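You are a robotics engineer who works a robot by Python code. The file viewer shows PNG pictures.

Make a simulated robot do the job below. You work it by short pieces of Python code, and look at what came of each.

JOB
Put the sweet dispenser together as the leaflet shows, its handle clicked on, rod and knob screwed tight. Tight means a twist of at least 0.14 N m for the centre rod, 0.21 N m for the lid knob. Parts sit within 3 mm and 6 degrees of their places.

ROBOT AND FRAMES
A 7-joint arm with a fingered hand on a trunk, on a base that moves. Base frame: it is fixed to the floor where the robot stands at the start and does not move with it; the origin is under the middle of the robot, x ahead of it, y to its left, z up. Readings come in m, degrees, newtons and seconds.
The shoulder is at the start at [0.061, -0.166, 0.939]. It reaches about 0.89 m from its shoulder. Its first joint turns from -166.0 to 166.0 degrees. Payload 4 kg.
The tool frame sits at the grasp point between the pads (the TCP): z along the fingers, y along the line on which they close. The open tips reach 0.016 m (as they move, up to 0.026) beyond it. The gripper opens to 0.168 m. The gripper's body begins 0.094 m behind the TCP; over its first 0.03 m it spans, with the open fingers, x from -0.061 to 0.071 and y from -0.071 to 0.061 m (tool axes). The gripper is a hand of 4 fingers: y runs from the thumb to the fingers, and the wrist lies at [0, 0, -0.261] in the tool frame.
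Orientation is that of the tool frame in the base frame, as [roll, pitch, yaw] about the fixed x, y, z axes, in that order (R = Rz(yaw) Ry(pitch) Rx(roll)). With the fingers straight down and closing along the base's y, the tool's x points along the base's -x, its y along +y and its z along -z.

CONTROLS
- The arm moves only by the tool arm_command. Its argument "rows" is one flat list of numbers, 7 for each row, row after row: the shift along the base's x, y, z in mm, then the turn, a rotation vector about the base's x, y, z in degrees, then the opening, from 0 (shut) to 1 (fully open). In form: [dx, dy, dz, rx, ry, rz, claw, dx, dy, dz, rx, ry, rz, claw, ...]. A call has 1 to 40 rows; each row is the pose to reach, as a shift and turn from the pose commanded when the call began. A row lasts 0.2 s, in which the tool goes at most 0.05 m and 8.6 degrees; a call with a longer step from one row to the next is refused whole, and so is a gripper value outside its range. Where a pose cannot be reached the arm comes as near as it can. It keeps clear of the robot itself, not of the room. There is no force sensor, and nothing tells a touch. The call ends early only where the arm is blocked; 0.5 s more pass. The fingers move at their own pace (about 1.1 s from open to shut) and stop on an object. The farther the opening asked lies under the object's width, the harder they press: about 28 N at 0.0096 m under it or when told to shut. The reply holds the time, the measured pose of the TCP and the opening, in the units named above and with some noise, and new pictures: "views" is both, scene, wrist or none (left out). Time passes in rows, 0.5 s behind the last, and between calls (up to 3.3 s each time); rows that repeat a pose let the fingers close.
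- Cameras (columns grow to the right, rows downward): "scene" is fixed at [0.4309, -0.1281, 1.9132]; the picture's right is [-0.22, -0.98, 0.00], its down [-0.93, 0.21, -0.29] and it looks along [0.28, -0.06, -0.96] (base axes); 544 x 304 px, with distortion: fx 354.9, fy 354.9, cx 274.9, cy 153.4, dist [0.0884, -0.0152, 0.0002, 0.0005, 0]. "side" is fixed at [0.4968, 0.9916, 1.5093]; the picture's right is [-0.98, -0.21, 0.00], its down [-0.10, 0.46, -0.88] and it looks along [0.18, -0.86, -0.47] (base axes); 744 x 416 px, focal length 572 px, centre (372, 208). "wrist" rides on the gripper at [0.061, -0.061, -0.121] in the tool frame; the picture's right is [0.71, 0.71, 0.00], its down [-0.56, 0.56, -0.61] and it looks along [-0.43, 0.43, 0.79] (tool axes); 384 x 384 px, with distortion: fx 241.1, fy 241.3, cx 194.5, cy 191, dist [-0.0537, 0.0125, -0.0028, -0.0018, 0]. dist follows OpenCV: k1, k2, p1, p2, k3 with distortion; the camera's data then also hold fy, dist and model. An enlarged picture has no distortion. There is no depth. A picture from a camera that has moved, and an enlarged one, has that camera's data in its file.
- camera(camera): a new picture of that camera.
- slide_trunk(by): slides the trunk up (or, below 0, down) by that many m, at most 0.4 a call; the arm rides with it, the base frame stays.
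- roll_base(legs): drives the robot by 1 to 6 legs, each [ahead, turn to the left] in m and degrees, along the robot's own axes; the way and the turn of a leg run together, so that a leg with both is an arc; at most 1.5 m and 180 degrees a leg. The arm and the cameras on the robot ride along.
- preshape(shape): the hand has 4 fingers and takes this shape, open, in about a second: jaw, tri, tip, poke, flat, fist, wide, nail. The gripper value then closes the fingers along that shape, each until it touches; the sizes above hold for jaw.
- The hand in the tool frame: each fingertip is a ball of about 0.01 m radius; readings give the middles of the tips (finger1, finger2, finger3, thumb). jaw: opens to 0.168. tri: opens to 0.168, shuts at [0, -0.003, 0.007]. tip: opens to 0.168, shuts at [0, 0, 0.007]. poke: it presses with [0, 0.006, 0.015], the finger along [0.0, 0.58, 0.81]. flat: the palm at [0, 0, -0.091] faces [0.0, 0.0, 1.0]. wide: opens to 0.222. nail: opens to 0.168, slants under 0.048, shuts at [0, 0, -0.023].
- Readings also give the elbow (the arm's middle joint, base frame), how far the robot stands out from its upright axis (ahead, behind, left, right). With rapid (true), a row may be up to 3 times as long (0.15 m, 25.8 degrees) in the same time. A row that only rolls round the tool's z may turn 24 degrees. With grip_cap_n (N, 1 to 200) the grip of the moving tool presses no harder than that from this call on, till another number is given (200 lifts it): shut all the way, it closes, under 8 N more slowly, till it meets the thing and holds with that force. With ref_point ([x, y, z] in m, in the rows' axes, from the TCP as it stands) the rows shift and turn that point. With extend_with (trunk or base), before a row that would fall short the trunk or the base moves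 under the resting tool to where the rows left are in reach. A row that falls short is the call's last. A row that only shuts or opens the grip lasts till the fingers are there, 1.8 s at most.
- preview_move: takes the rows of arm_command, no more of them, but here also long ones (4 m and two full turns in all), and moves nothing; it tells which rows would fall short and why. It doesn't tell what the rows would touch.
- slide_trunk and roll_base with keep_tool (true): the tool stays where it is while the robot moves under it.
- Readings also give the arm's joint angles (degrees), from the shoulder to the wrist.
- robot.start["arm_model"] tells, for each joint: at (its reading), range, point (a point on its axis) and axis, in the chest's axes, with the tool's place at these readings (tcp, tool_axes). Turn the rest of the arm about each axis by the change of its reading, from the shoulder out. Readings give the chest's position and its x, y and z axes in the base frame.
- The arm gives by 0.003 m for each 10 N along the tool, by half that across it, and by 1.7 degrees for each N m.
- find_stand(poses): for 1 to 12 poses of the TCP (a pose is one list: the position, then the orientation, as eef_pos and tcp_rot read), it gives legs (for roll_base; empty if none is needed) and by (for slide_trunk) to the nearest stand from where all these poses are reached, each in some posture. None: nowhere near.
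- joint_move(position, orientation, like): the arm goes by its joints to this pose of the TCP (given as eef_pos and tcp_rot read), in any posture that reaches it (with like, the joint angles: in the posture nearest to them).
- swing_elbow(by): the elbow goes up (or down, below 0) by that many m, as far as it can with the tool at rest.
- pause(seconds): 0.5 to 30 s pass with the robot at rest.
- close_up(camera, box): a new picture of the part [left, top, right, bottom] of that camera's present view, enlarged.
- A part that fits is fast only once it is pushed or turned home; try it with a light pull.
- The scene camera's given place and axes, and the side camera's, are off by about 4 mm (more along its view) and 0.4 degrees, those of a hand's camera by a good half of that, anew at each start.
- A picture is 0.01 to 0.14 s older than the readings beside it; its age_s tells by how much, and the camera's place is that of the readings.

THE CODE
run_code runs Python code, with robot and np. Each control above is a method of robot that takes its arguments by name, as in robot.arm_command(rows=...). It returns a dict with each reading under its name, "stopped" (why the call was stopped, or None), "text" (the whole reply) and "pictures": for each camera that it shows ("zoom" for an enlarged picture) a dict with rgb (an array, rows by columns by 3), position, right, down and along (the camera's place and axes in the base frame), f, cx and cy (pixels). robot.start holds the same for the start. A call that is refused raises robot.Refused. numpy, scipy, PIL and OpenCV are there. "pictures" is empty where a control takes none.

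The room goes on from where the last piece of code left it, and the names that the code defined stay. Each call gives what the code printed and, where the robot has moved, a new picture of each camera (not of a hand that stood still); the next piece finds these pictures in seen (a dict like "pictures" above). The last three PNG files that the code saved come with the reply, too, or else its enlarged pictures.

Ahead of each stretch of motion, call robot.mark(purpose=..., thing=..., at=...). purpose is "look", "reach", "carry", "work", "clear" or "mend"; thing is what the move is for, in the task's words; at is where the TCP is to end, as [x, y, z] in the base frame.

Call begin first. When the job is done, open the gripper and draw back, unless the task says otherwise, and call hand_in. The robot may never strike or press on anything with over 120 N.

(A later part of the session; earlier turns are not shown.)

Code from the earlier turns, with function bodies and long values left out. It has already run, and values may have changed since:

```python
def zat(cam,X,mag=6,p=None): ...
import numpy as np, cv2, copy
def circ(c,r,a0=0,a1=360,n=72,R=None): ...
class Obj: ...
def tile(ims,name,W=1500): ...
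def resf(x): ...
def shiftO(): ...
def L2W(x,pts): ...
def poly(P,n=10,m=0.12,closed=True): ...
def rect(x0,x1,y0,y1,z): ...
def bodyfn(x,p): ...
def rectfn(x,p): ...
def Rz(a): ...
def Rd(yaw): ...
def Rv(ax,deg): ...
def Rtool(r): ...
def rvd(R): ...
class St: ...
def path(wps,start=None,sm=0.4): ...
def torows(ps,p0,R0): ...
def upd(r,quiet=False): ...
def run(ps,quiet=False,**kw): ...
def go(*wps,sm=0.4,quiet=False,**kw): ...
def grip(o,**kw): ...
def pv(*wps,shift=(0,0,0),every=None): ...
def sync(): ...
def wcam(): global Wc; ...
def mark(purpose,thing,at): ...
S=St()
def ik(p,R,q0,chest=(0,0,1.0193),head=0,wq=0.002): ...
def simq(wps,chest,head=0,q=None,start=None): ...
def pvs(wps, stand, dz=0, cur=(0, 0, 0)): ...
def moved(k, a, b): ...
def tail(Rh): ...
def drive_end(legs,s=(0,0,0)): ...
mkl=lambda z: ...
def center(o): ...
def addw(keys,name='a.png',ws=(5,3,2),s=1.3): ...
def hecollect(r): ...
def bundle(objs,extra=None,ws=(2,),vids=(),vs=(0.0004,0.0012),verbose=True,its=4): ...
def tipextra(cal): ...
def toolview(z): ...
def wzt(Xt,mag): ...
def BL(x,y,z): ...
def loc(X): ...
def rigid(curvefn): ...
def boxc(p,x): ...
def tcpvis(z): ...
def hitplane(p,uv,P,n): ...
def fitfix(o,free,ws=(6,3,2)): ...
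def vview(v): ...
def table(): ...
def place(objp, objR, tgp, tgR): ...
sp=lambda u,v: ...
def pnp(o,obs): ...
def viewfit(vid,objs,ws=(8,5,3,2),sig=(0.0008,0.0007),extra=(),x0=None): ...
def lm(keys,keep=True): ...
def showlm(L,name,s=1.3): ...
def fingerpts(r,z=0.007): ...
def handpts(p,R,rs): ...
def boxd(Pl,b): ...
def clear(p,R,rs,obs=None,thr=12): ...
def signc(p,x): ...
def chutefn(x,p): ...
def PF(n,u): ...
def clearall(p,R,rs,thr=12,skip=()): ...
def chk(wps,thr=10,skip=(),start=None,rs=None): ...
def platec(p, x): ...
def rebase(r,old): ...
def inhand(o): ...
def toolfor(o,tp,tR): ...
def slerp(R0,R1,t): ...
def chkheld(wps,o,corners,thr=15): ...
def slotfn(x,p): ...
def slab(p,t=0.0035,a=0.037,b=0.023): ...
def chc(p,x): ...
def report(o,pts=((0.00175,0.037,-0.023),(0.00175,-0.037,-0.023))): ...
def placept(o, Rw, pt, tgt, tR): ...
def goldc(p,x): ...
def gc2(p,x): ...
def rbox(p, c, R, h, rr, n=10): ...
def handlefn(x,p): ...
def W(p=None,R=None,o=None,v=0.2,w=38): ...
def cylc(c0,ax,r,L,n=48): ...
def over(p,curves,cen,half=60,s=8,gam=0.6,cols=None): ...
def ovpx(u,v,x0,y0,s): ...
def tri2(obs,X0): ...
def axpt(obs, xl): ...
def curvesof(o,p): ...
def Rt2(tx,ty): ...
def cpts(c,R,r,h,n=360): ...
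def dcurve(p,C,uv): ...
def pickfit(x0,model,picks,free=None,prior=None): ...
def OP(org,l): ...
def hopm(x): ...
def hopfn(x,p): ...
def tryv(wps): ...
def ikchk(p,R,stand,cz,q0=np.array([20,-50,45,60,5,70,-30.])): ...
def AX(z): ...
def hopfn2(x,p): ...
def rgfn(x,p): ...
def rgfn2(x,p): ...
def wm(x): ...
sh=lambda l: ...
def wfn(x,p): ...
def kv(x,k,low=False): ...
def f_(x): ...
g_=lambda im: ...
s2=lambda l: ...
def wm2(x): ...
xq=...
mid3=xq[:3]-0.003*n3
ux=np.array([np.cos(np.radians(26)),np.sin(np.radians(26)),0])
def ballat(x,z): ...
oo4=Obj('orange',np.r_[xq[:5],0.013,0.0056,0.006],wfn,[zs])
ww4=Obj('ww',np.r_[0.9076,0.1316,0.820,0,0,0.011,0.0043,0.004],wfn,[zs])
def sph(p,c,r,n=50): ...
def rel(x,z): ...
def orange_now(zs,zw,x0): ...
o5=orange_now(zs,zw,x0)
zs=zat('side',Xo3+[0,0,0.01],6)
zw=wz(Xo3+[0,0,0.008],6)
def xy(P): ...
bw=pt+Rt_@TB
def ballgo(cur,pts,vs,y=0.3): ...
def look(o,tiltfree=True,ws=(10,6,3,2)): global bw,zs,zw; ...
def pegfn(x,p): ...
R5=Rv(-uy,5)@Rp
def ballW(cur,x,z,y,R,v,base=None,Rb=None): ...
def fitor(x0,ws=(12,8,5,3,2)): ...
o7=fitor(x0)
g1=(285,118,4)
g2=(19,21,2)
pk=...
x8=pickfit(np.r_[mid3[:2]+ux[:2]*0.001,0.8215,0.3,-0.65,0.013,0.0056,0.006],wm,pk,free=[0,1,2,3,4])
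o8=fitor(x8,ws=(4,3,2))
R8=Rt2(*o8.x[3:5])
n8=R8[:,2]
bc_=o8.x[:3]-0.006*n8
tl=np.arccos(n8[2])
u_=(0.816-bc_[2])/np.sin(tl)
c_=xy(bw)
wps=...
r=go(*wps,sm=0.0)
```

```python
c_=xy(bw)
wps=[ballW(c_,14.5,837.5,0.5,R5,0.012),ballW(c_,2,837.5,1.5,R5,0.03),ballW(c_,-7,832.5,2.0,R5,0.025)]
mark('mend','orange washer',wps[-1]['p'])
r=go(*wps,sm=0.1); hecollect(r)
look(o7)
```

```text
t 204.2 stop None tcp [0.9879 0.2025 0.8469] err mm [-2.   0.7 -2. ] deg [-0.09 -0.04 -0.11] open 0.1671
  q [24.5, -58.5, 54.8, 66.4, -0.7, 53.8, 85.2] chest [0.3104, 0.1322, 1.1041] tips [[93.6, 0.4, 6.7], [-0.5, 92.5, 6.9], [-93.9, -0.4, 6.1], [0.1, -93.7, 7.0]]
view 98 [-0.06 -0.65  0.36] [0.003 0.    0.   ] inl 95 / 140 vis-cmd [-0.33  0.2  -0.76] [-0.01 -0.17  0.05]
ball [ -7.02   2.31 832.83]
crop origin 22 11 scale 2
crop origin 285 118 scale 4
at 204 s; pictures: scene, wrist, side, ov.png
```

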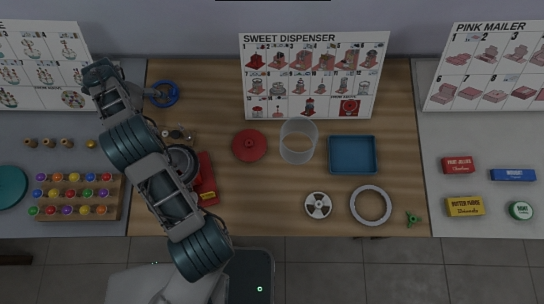

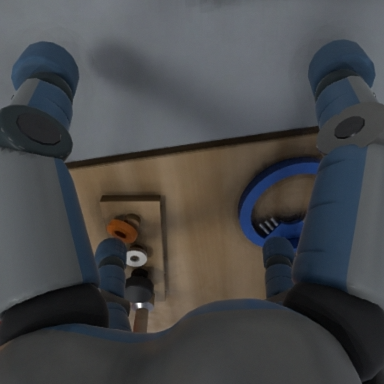

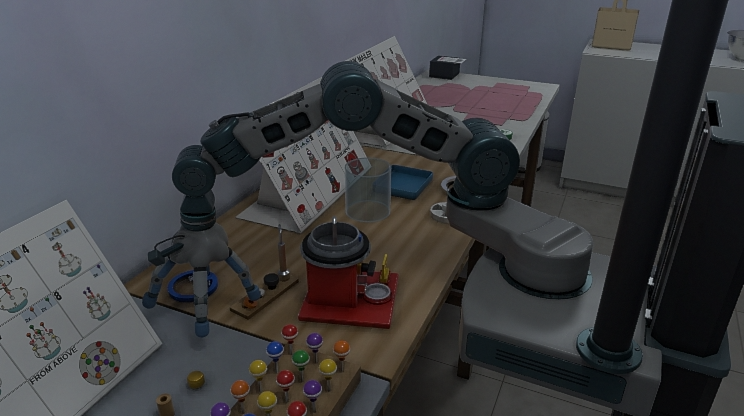

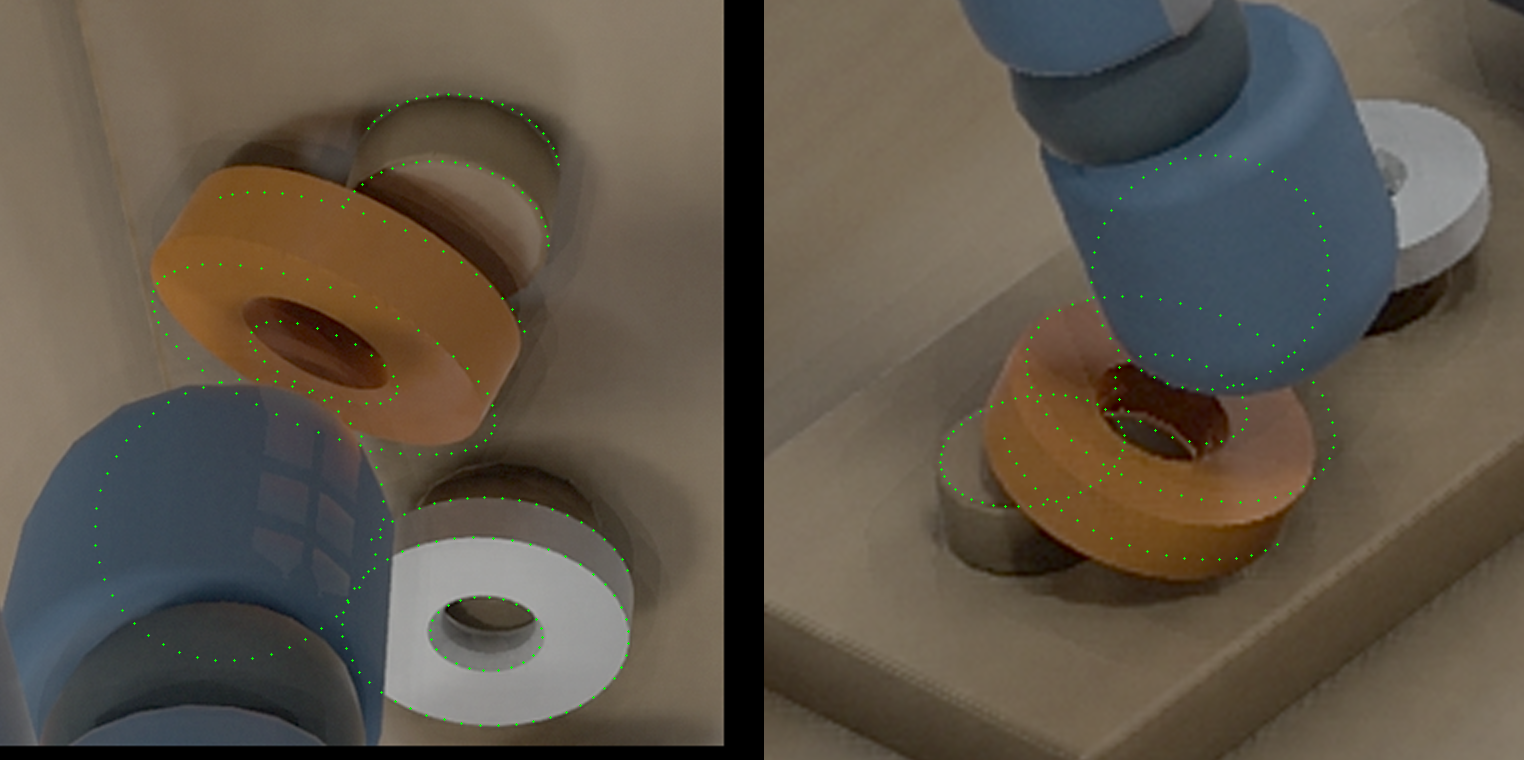

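```python
g1=(285,118,4); g2=(22,11,2)
pk=[(zs,'o',OP(g1,s2([(1012,370),(1025,330),(1060,302),(1313,455),(1285,510),(1220,524),(1130,500),(1050,440)]))),(zs,'i',OP(g1,s2([(1097,390),(1130,440),(1190,460),(1229,430)]))),(zs,'b',OP(g1,s2([(985,430),(1030,510),(1100,560),(1175,580),(1240,565)]))),
(zw,'o',OP(g2,[(151,270),(200,236),(310,255),(420,325),(485,405),(440,445),(370,432),(220,360)])),(zw,'i',OP(g2,[(243,310),(270,297),(340,322),(389,375),(360,388),(290,365)])),(zw,'b',OP(g2,[(250,166),(350,188),(450,250)]))]
x9=pickfit(o7.x,wm,pk,free=[0,1,2,3,4])
o9=fitor(x9,ws=(4,3,2))
n9=Rt2(*o9.x[3:5])[:,2]
print('nest',xy(o9.x[:3]+n9*0.0080))
```

```text
rms px 0.94 max 2.69
orange [ 0.911   0.1639  0.82    0.1152 -0.46    0.013   0.0056  0.006 ] ['side 0.19px 73/92', 'wrist 0.20px 74/92']
top centre [ -2.01   2.58 819.96] tilt 27.2 towards 168.1 low top edge [-13.32   4.99 814.03] peg [  8.7    0.03 816.01]
crop origin 22 11 scale 2
crop origin 285 118 scale 4
nest [ -5.58   3.34 827.08]
at 204 s; pictures: ov.png
```

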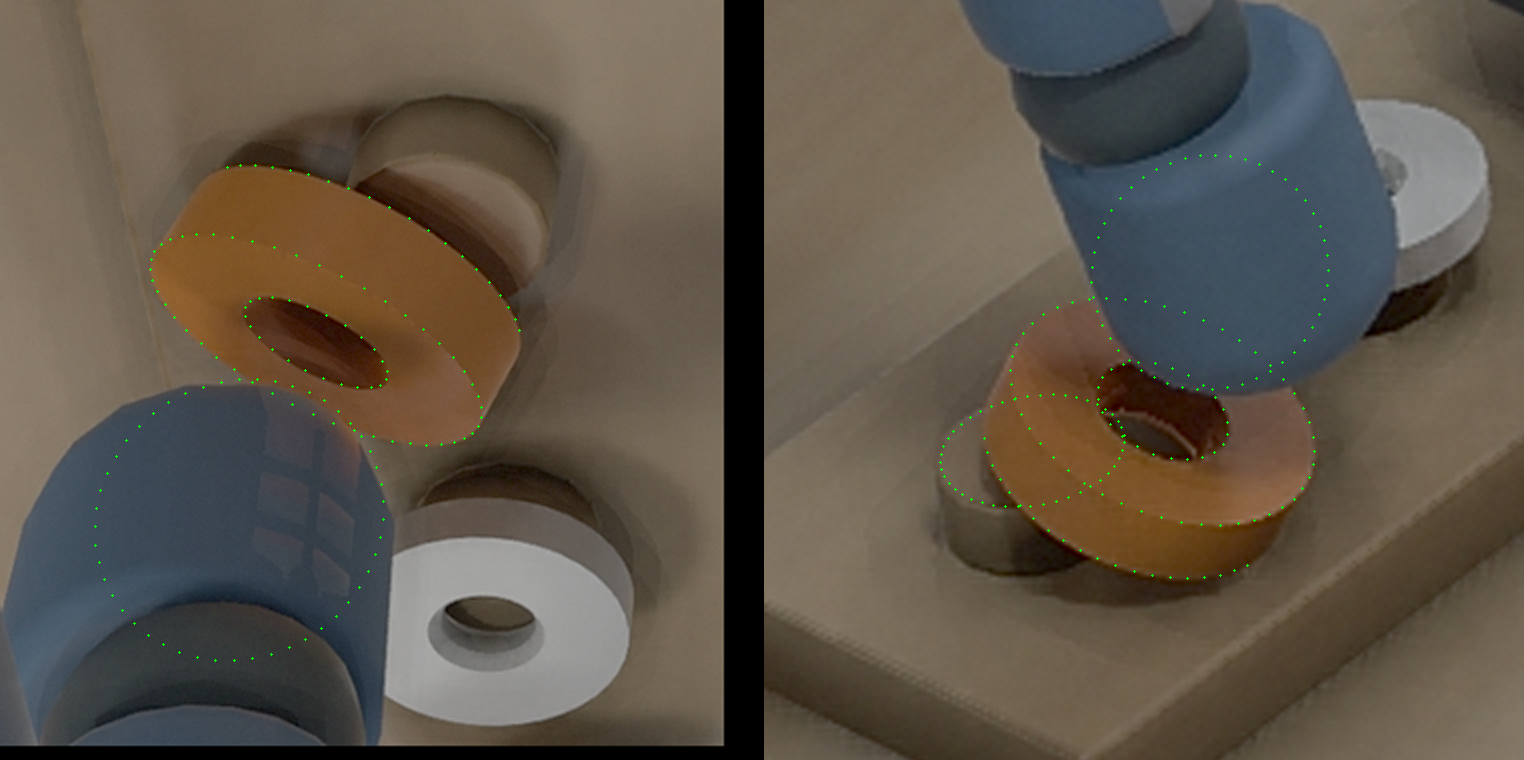

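```python
c_=xy(bw)
wps=[ballW(c_,-6.6,828.8,3.4,R5,0.012),ballW(c_,-5.0,826.3,3.3,R5,0.008),ballW(c_,-1.6,827.9,2.5,R5,0.008),ballW(c_,2.0,829.0,1.7,R5,0.008),ballW(c_,4.5,829.1,1.1,R5,0.008)]
mark('mend','orange washer',wps[-1]['p'])
r=go(*wps,sm=0.0); hecollect(r)
look(o5)
```

```text
t 206.8 stop None tcp [0.9992 0.2051 0.8447] err mm [-1.6 -0.7 -0.5] deg [-0.04  0.09 -0.1 ] open 0.1671
  q [22.0, -55.5, 56.8, 63.4, -0.8, 54.9, 84.8] chest [0.3104, 0.1322, 1.1041] tips [[93.6, 0.4, 6.7], [-0.5, 92.5, 6.9], [-94.5, 0.2, 6.5], [0.1, -93.7, 7.0]]
view 99 [ 0.91 -0.97  0.51] [0.003 0.002 0.001] inl 73 / 140 vis-cmd [-0.08  0.04 -0.53] [-0.   -0.01 -0.11]
ball [  4.62   1.11 829.55]
crop origin 14 14 scale 2
crop origin 285 118 scale 4
at 207 s; pictures: scene, wrist, side, ov.png
```

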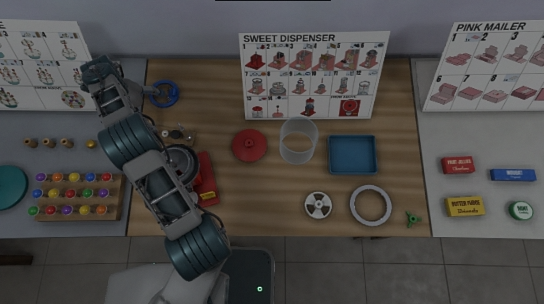

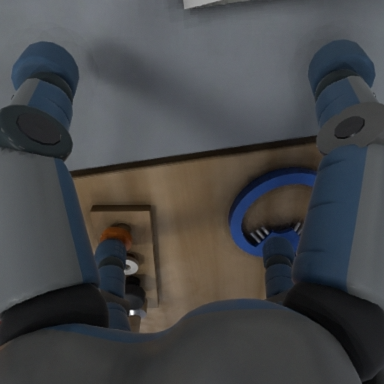

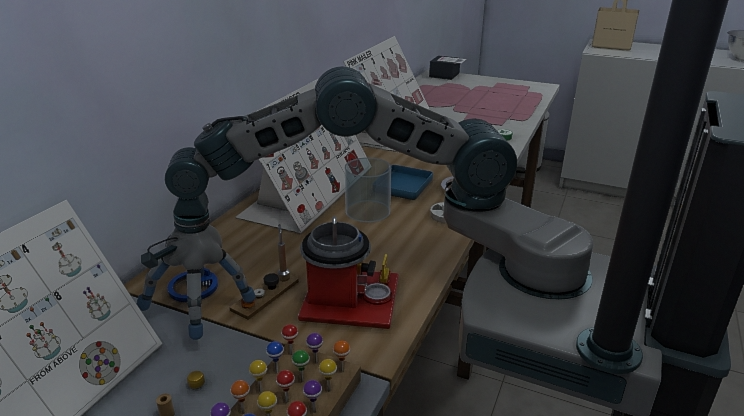

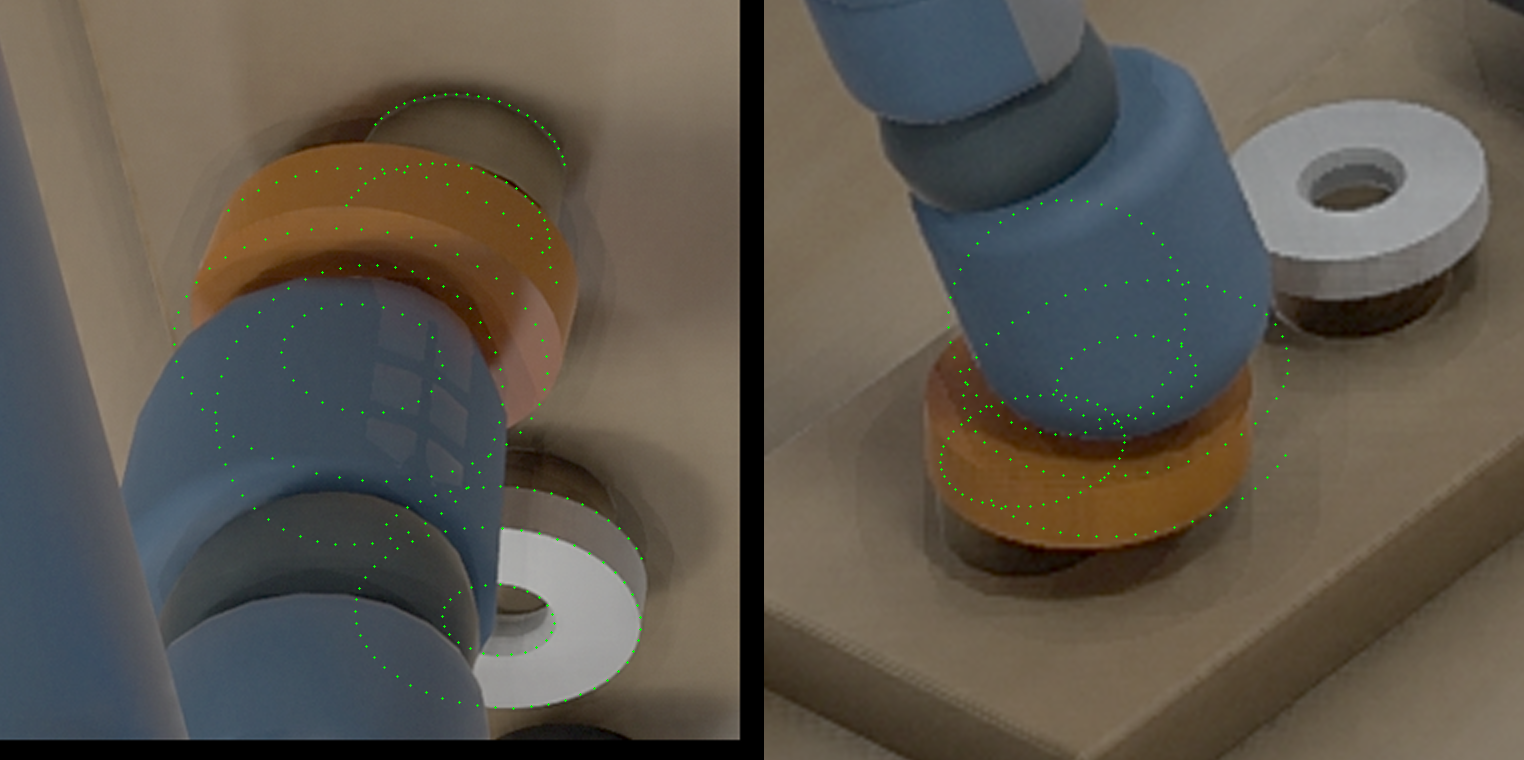

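```python
c_=xy(bw)
wps=[ballW(c_,10.2,829.4,0.0,R5,0.007)]
mark('mend','orange washer',wps[-1]['p'])
r=go(*wps,sm=0.0); hecollect(r)
o10=Obj('orange',np.r_[xq[5:7],0.822,0,0,0.013,0.0056,0.006],wfn,[zs])
look(o10)
```

```text
t 208.0 stop None tcp [1.0033 0.2078 0.8458] err mm [-3.   0.6  0.7] deg [-0.13  0.05 -0.11] open 0.1671
  q [20.7, -53.9, 57.6, 61.8, -0.8, 55.7, 84.6] chest [0.3105, 0.1323, 1.1041] tips [[93.6, 0.4, 6.7], [-0.5, 92.5, 6.9], [-93.7, 0.8, 7.1], [0.1, -93.7, 7.0]]
view 100 [-0.51 -2.2  -0.49] [ 0.004 -0.002  0.003] inl 48 / 140 vis-cmd [0.47 0.56 0.13] [-0.03  0.08 -0.05]
ball [ 10.9    0.13 830.22]
crop origin 26 21 scale 2
crop origin 285 118 scale 4
at 208 s; pictures: scene, wrist, side, ov.png
```

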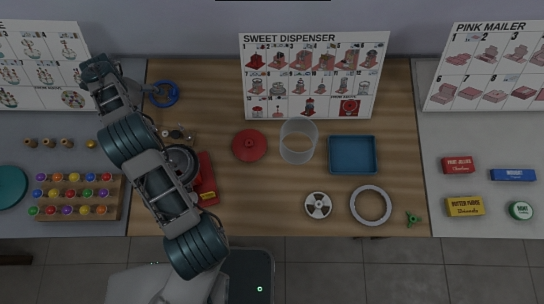

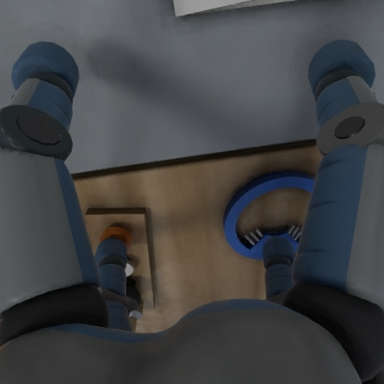

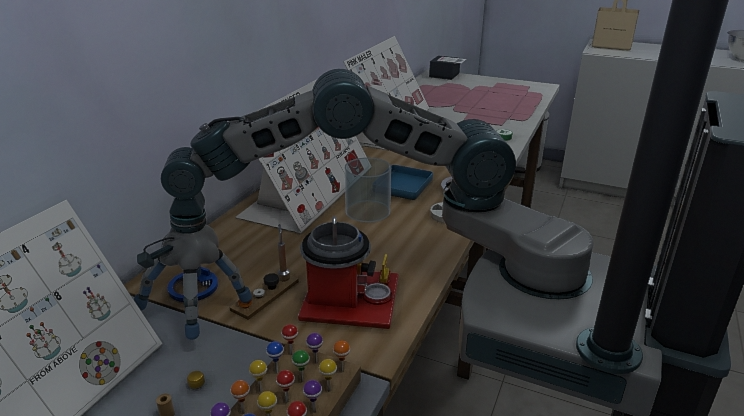

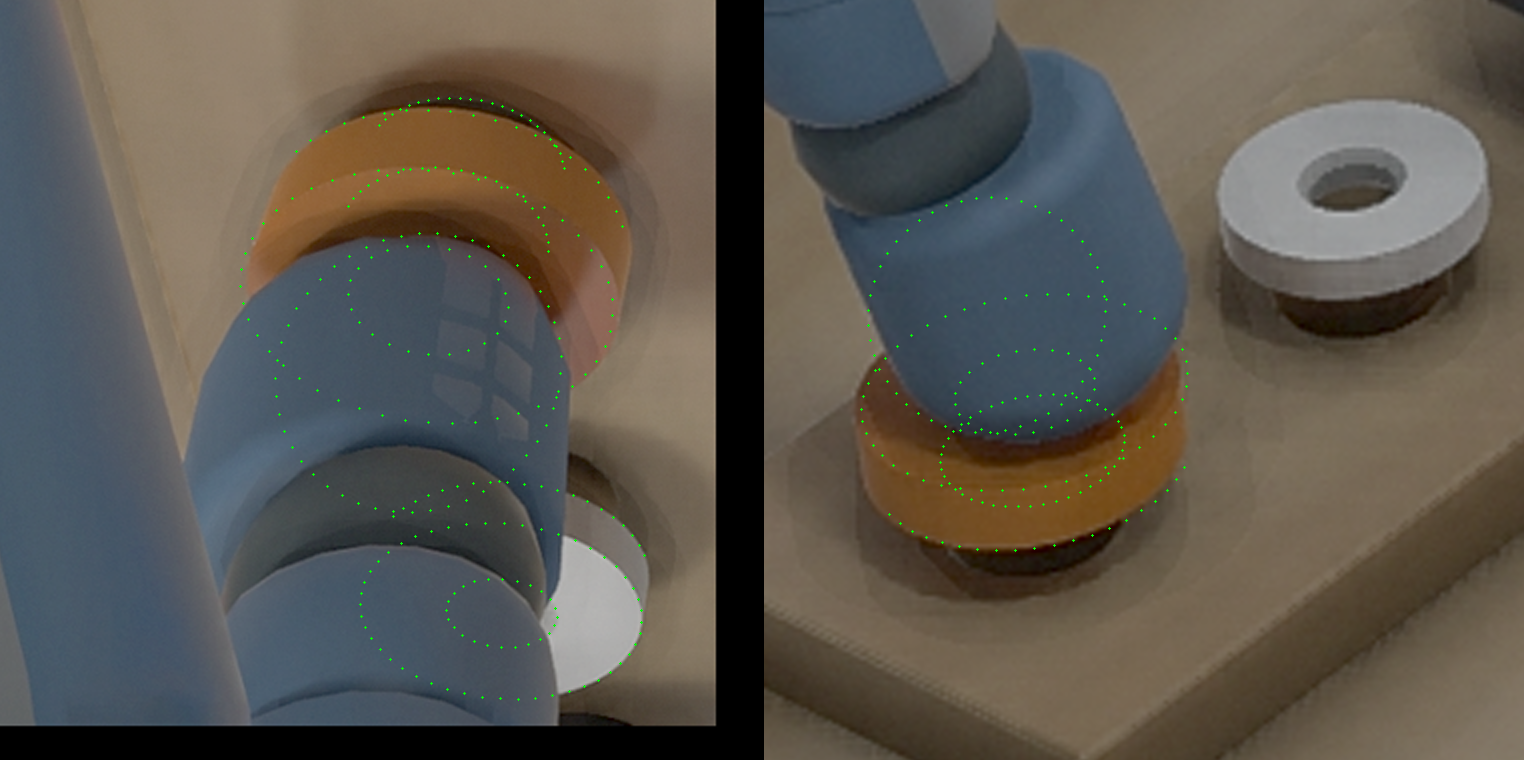

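```python
c_=xy(bw)
Rj=Rd(-157); pgo=np.r_[xq[5:7],0.8282]
w0=ballW(c_,10.5,838,0,R5,0.02)
wps=[w0,W(w0['p']+[-0.012,-0.006,0.008],slerp(R5,Rj,0.3),o=0.15,v=0.08),W(pgo+[0.004,0.002,0.026],Rj,o=0.04,v=0.08),W(pgo+[0,0,0.016],o=0.034,v=0.04)]
print(pv(*wps)); chk(wps,thr=10)
mark('reach','orange washer',pgo)
r=go(*wps,sm=0.2); hecollect(r)
zs=zat('side',pgo-[0,0,0.005],6); zw=wzt(np.array([0,0,0.015]),4)
tile([over(zw,curvesof(o10,zw)+curvesof(ww4,zw),pgo-[0,0,0.005],190,2),over(zs,curvesof(o10,zs),pgo,130,3)],'ov.png',W=1700)
```

```text
every row is in reach
clearance {'f2-blue': (7.0, 1)} rows 12
t 210.9 stop None tcp [0.919  0.1664 0.8424] err mm [-2.8  0.1 -1.8] deg [-0.26  0.11  0.  ] open 0.0474
  q [33.4, -68.1, 48.7, 79.1, 0.3, 52.4, 88.1] chest [0.3103, 0.1334, 1.1066] tips [[36.1, -0.8, 7.2], [-0.2, 35.8, 6.9], [-35.6, 0.4, 6.7], [-0.5, -33.3, 6.9]]
crop origin 10 -17 scale 2
crop origin 238 57 scale 3
at 211 s; pictures: scene, wrist, side, ov.png
```

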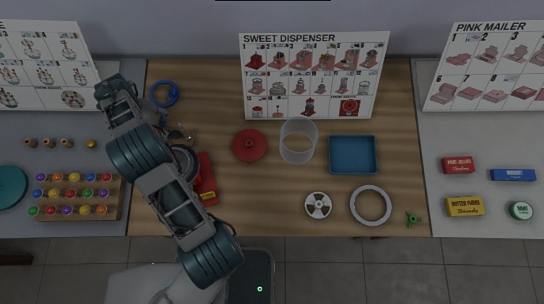

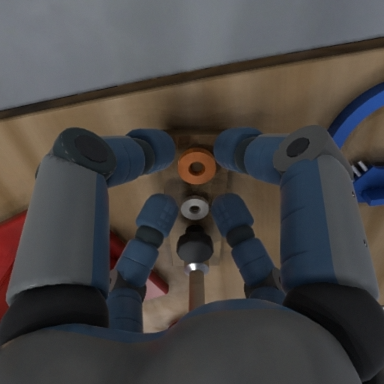

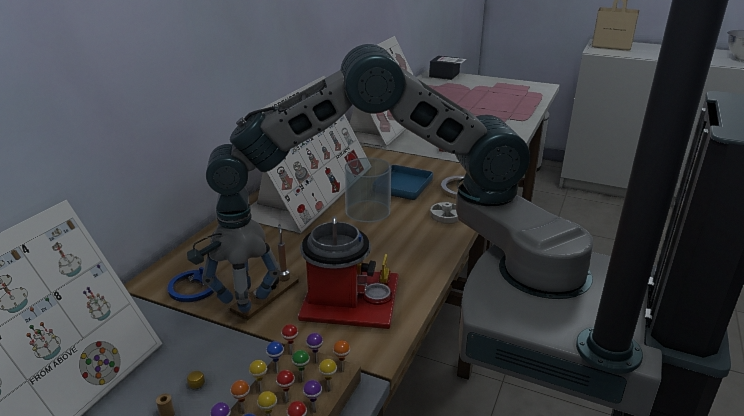

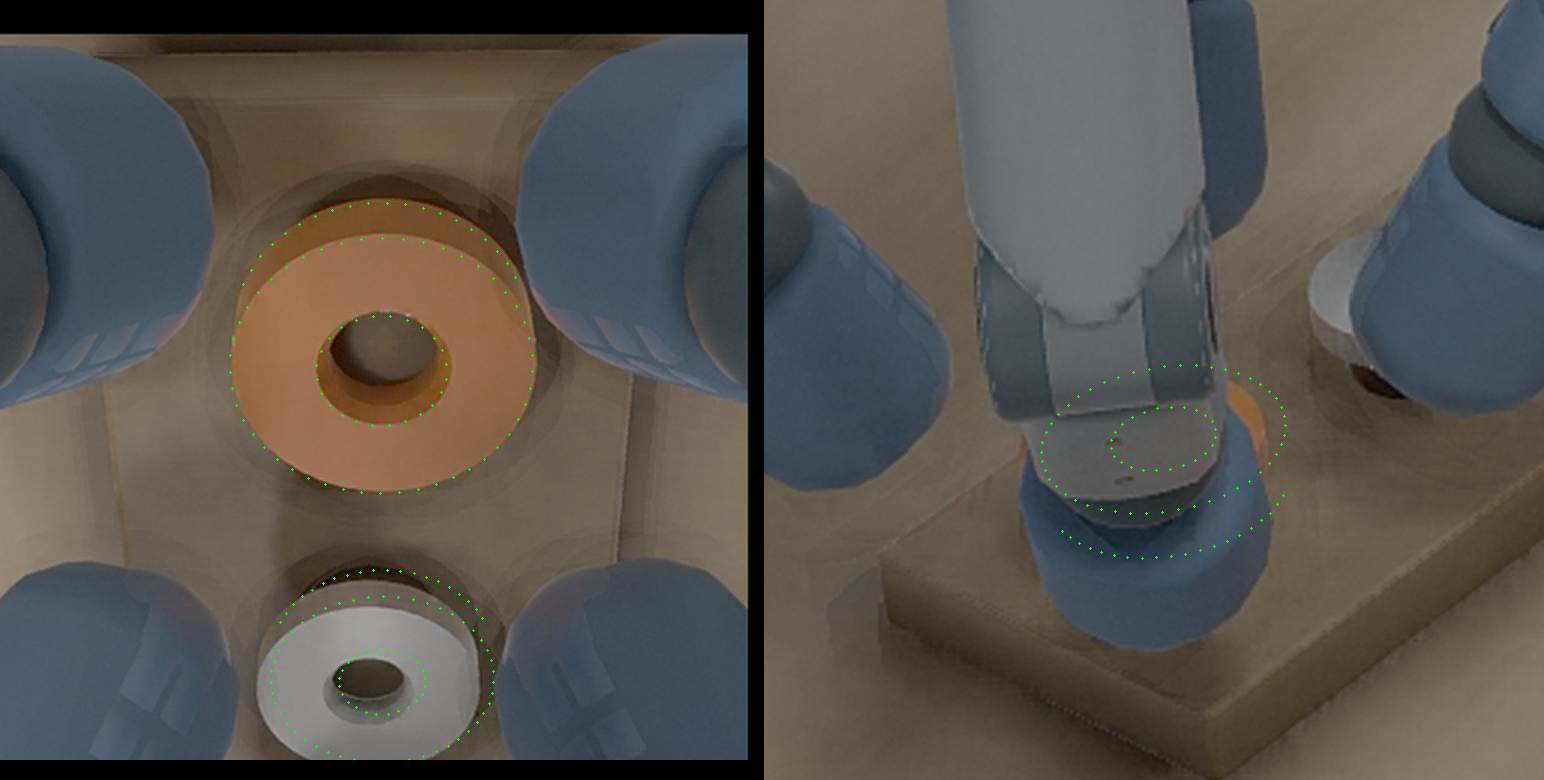

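```python
viewfit(S.n,[],extra=[(ww4,zw)],ws=(20,14,8,4,2),sig=(0.0015,0.0007))
o10=Obj('orange',np.r_[xq[5:7]+[0.001,0.001],0.822,0,0,0.013,0.0056,0.006],wfn,[zw]); fitfix(o10,[0,1,2],ws=(20,12,8,4,2))
pt,Rt_=tcpvis(zw)[:2]
print('washer top in tool',Rt_.T@(o10.x[:3]-pt)*1000, pt, (o10.x[:2]-xq[5:7])*1000)
tile([over(zw,curvesof(o10,zw)+curvesof(ww4,zw),pgo-[0,0,0.005],190,2)],'ov.png',W=1700)
```

```text
view 101 [ 1.42 -0.93  0.37] [ 0.003  0.003 -0.   ] inl 90 / 92 vis-cmd [ 0.   -0.27 -1.71] [-0.31  0.04 -0.04]
orange [0.9237 0.1668 0.8218 0.     0.     0.013  0.0056 0.006 ] ['wrist 0.13px 80/92']
washer top in tool [ 2.1891 -0.0698 20.7139] [0.9218 0.166  0.8425] [1.9761 0.5368]
crop origin 2 -12 scale 2
at 211 s; pictures: ov.png
```

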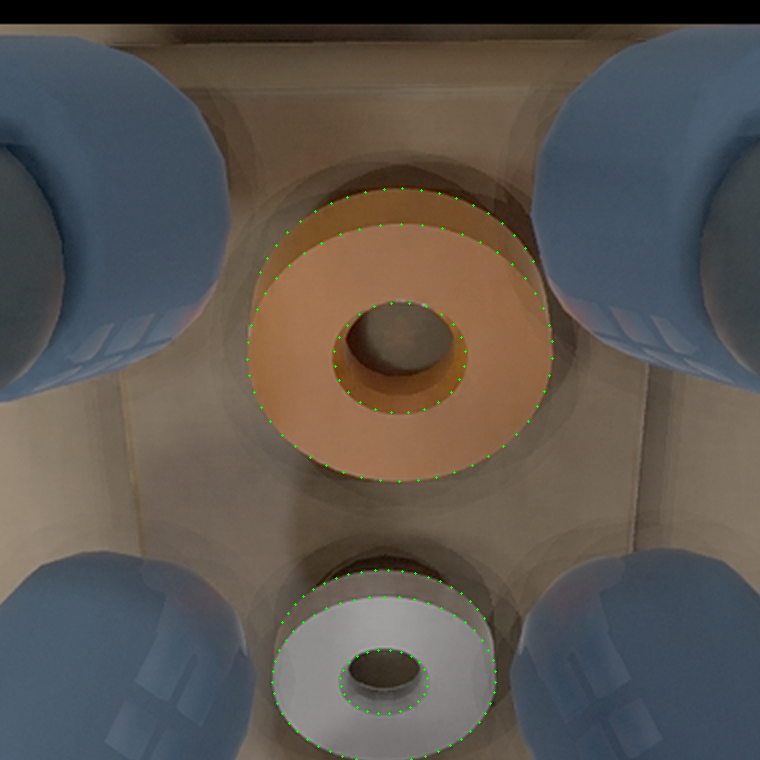

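```python
sh_=Rt_@np.array([0.0021,-0.0001,0]); tg=S.p+np.r_[sh_[:2],-0.0142]
mark('reach','orange washer',tg)
r=go(W(tg+[0,0,0.009],v=0.025),W(tg,v=0.025),sm=0.2); hecollect(r)
zw=wzt(np.array([0,0,0.008]),4)
viewfit(S.n,[],extra=[(ww4,zw),(o10,zw)],ws=(20,14,8,4,2),sig=(0.0015,0.0007))
pt,Rt_=tcpvis(zw)[:2]
print('washer top in tool',Rt_.T@(o10.x[:3]-pt)*1000, pt)
tile([over(zw,curvesof(o10,zw)+curvesof(ww4,zw),pgo-[0,0,0.005],190,2)],'ov.png',W=1700)
```

```text
t 212.4 stop None tcp [0.9198 0.167  0.8285] err mm [-3.9 -0.2 -1.5] deg [-0.26  0.11 -0.1 ] open 0.034
  q [32.9, -67.6, 50.6, 78.8, 0.3, 50.8, 88.1] chest [0.3103, 0.1333, 1.1066] tips [[27.1, -0.1, 6.9], [-0.4, 27.4, 6.8], [-28.1, 0.5, 5.8], [0.1, -25.7, 6.8]]
view 102 [ 1.31 -0.67  0.33] [ 0.001  0.003 -0.   ] inl 146 / 184 vis-cmd [-0.5  -0.42 -1.55] [-0.27  0.06 -0.03]
washer top in tool [0.5713 0.1564 6.6756] [0.9232 0.1668 0.8284]
crop origin -3 18 scale 2
at 212 s; pictures: scene, wrist, side, ov.png
```

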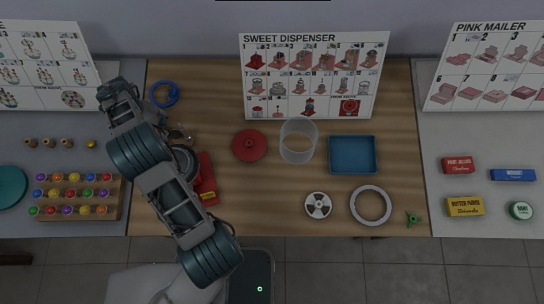

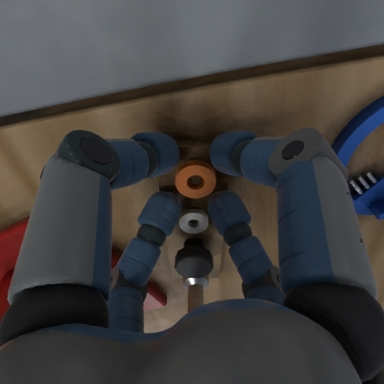

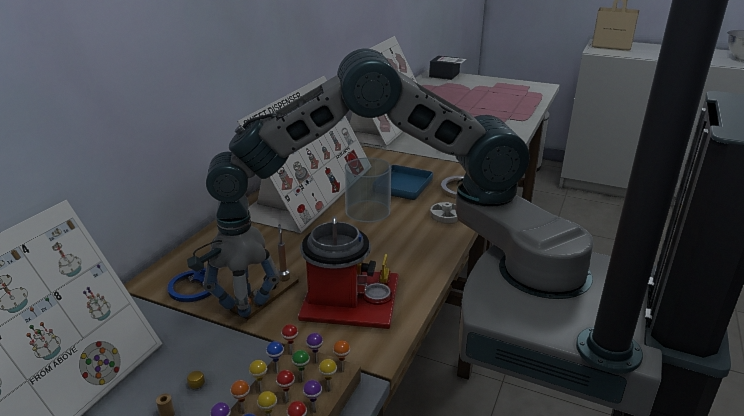

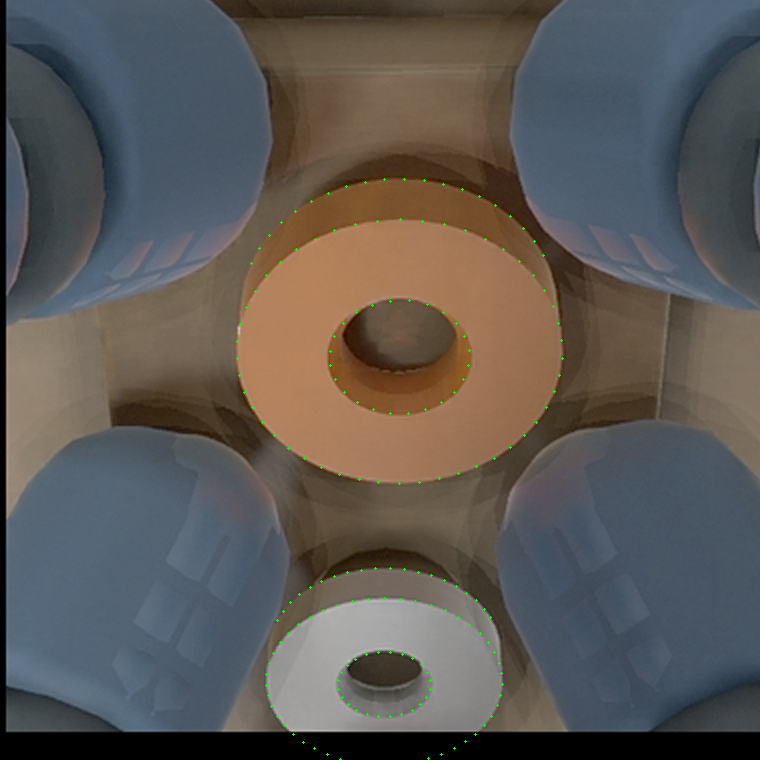

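```python
r=grip(0.016,grip_cap_n=5); hecollect(r)
zw=wzt(np.array([0,0,0.008]),4)
o11=Obj('orange',o10.x.copy(),wfn,[zw]); 
viewfit(S.n,[],extra=[(ww4,zw)],ws=(20,14,8,4,2),sig=(0.0015,0.0007))
fitfix(o11,[0,1,2,3,4],ws=(12,8,4,2))
pt,Rt_=tcpvis(zw)[:2]
print('washer top in tool',Rt_.T@(o11.x[:3]-pt)*1000, np.degrees(o11.x[3:5]))
tile([over(zw,curvesof(o11,zw)+curvesof(ww4,zw),pgo-[0,0,0.005],190,2)],'ov.png',W=1700)
```

```text
t 213.5 stop None tcp [0.9198 0.167  0.8285] err mm [-3.9 -0.2 -1.5] deg [-0.26  0.11  0.  ] open 0.0199
  q [32.9, -67.6, 50.5, 78.8, 0.3, 50.8, 88.1] chest [0.3104, 0.1333, 1.1066] tips [[19.6, 0.1, 7.0], [0.0, 20.2, 7.2], [-20.2, 0.3, 6.2], [-0.1, -18.9, 6.5]]
view 103 [ 1.25 -0.7   0.26] [ 0.002  0.003 -0.   ] inl 53 / 92 vis-cmd [-0.49 -0.33 -1.43] [-0.27  0.05 -0.02]
orange [ 0.9226  0.1661  0.8223  0.0193 -0.0027  0.013   0.0056  0.006 ] ['wrist 0.50px 42/92']
washer top in tool [-0.8628  0.4806  6.2912] [ 1.1062 -0.1553]
crop origin -3 18 scale 2
at 214 s; pictures: scene, wrist, side, ov.png
```

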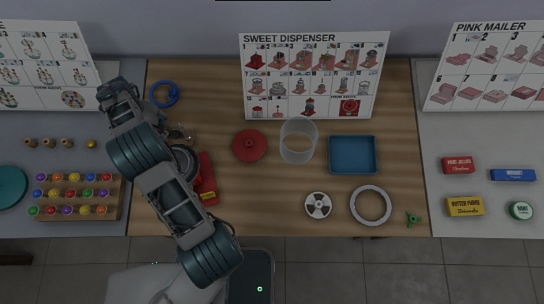

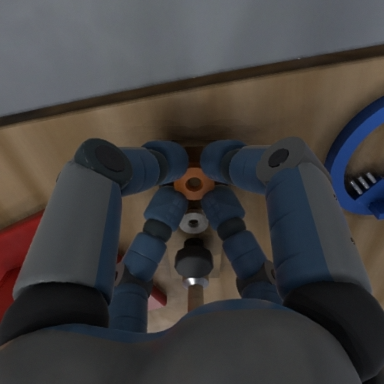

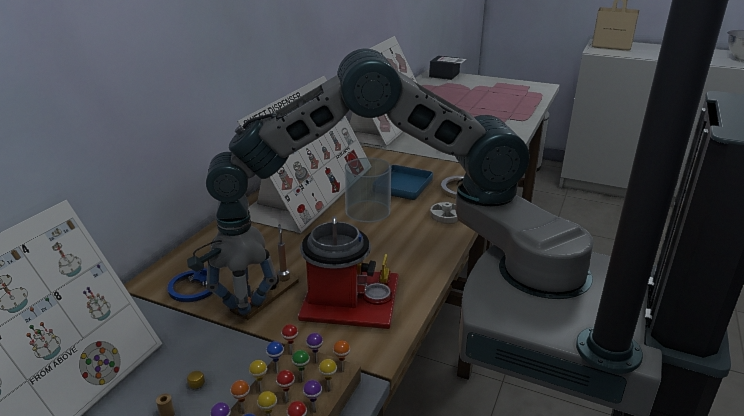

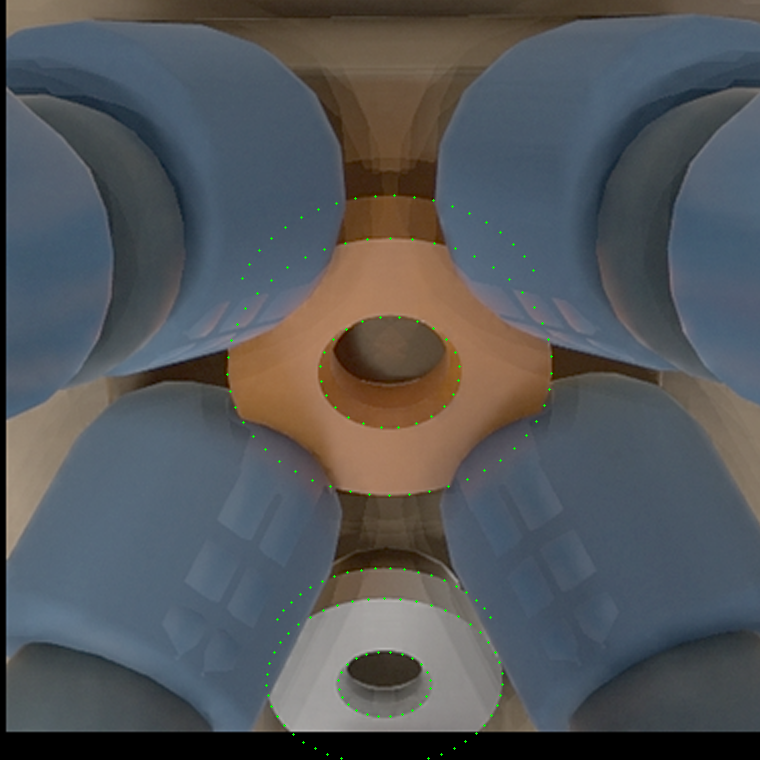

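```python
mark('carry','orange washer',AX(0.945))
r=go(W(S.p+[0,0,0.005],v=0.012)); hecollect(r)
def wfn_in(x,p):
    c=x[:3]; R=Rt2(x[3],x[4]); dv=R.T@(np.array(p['position'])-c); az=np.degrees(np.arctan2(dv[1],dv[0]))
    return [circ(c,x[6],n=36,R=R)]+[circ(c,x[5],az+a-12,az+a+12,6,R=R) for a in (0,90,180,270)]+[circ(c-R[:,2]*x[7],x[5],az-12,az+12,6,R=R)]
def inwash(x0t,dims,ws=(12,8,4,2)):
    global zw
    zw=wzt(np.array([0,0,0.008]),5)
    pt,Rt_=tcpvis(zw)[:2]
    o_=Obj('w',np.r_[pt+Rt_@x0t,0,0,dims],wfn_in,[zw]); fitfix(o_,[0,1,2,3,4],ws=ws)
    xt=Rt_.T@(o_.x[:3]-pt); print('top in tool',xt*1000,'tilt',np.degrees(o_.x[3:5]))
    tile([over(zw,curvesof(o_,zw),o_.x[:3],190,2)],'ov.png',W=1700)
    return o_,xt
o12,xt=inwash(np.array([-0.0007,0.0004,0.0065]),[0.013,0.0056,0.006])
```

```text
t 214.8 stop None tcp [0.9205 0.1665 0.8345] err mm [-3.2 -0.7 -0.5] deg [-0.26  0.11  0.  ] open 0.0207
  q [32.9, -67.6, 49.9, 78.9, 0.3, 51.4, 88.1] chest [0.3104, 0.1333, 1.1066] tips [[19.6, 0.1, 7.0], [0.0, 20.2, 7.2], [-20.2, 0.3, 6.2], [-0.4, -18.4, 5.8]]
w [ 0.9217  0.1663  0.8296 -0.0021 -0.0221  0.013   0.0056  0.006 ] ['wrist 0.76px 35/66']
top in tool [-0.1472 -0.1955  4.6542] tilt [-0.1199 -1.2691]
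crop origin 1 19 scale 2
at 215 s; pictures: scene, wrist, side, ov.png
```

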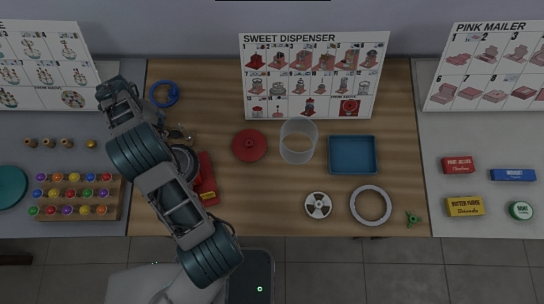

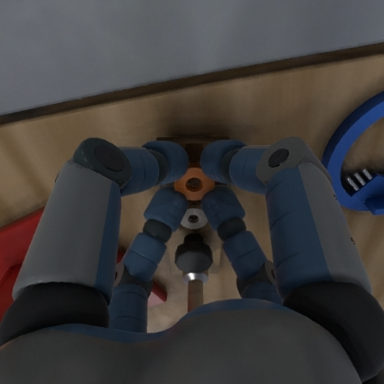

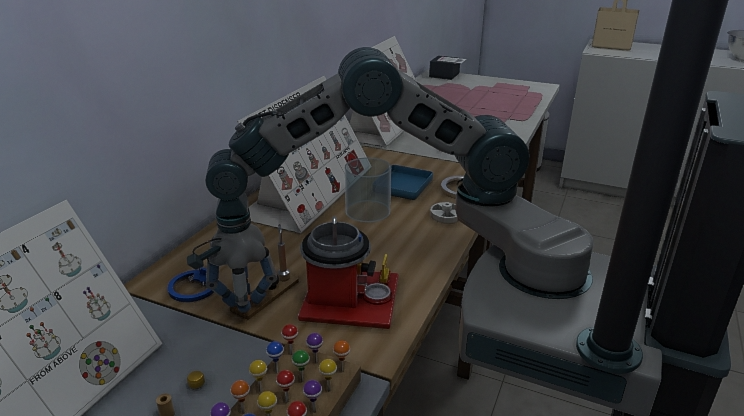

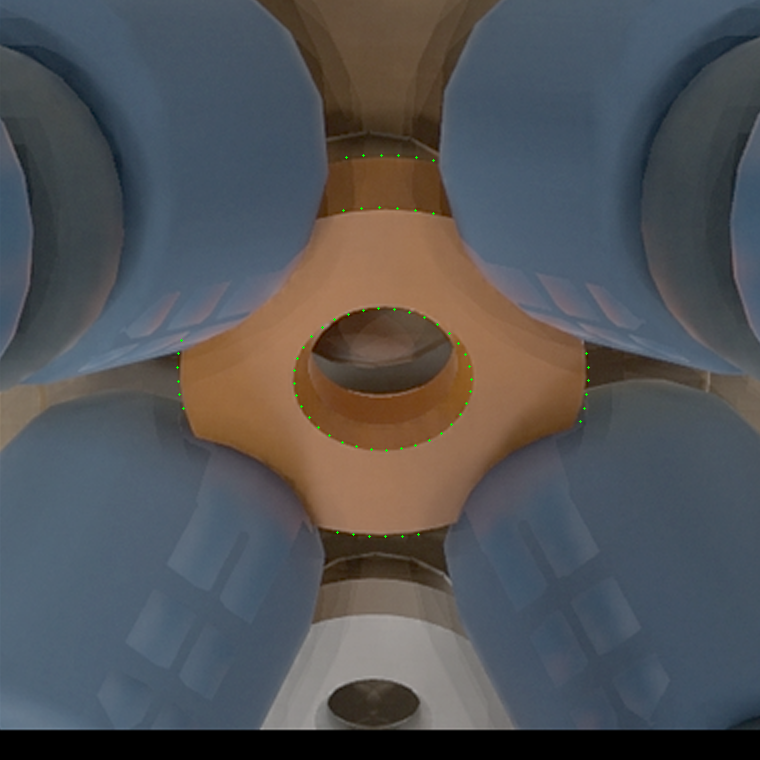

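```python
xt=np.array([-0.0006,0.0003,0.0062])
hov=AX(1.004)-np.r_[(S.R@xt)[:2],0]+np.array([0.0005,0,0.0008])
wps=[W(S.p+[0,0,0.04],v=0.1),W(np.array([0.905,0.158,0.97]),v=0.2),W(np.array([0.84,0.128,1.02]),v=0.2),W(hov+[0.004,0.002,0.014],v=0.16),W(hov,v=0.05)]
print(pv(*wps)); chk(wps,thr=15,rs=[0.02]*4)
mark('carry','orange washer',AX(0.959))
r=go(*wps); hecollect(r)
L=lm(['hop'],keep=False); viewfit(S.n,[],extra=L)
o12,xt2=inwash(xt,[0.013,0.00575,0.006])
print(loc(o12.x[:3]))
zs=zat('side',AX(0.99),6)
post=cylc(AX(0.986),np.array([0,0,-1.]),0.004,0.02)
tile([over(zw,curvesof(o12,zw)+post,o12.x[:3],190,2),over(zs,curvesof(o12,zs)+post,AX(0.99),130,3)],'ov.png',W=1700)
```

```text
every row is in reach
clearance {'f2-ww': (11.5, 1), 'f3-ww': (10.2, 1), 'f3-post': (8.9, 13), 'f2-post': (9.5, 13), 'th-post': (9.9, 13), 'f1-post': (10.5, 13)} rows 13
t 217.9 stop None tcp [0.757  0.0908 1.0054] err mm [-2.3  1.2  0.6] deg [-0.26  0.11  0.  ] open 0.0199
  q [53.2, -87.8, 8.3, 108.1, 0.4, 63.7, 87.9] chest [0.3109, 0.1319, 1.1072] tips [[19.6, 0.1, 7.0], [0.0, 20.2, 7.2], [-20.2, 0.3, 6.2], [0.1, -18.8, 7.5]]
view 105 [ 0.15 -0.14 -0.64] [0.    0.001 0.   ] inl 159 / 258 vis-cmd [ 0.48  0.48 -0.2 ] [-0.31  0.11  0.12]
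w [ 0.7592  0.0894  0.9984 -0.0096  0.0005  0.013   0.0058  0.006 ] ['wrist 0.14px 61/66']
top in tool [-0.7929  0.3387  6.172 ] tilt [-0.5497  0.0291]
crop origin 1 17 scale 2
[  0.8298   0.2742 998.4358]
crop origin 1 17 scale 2
crop origin 241 72 scale 3
at 218 s; pictures: scene, wrist, side, ov.png
```

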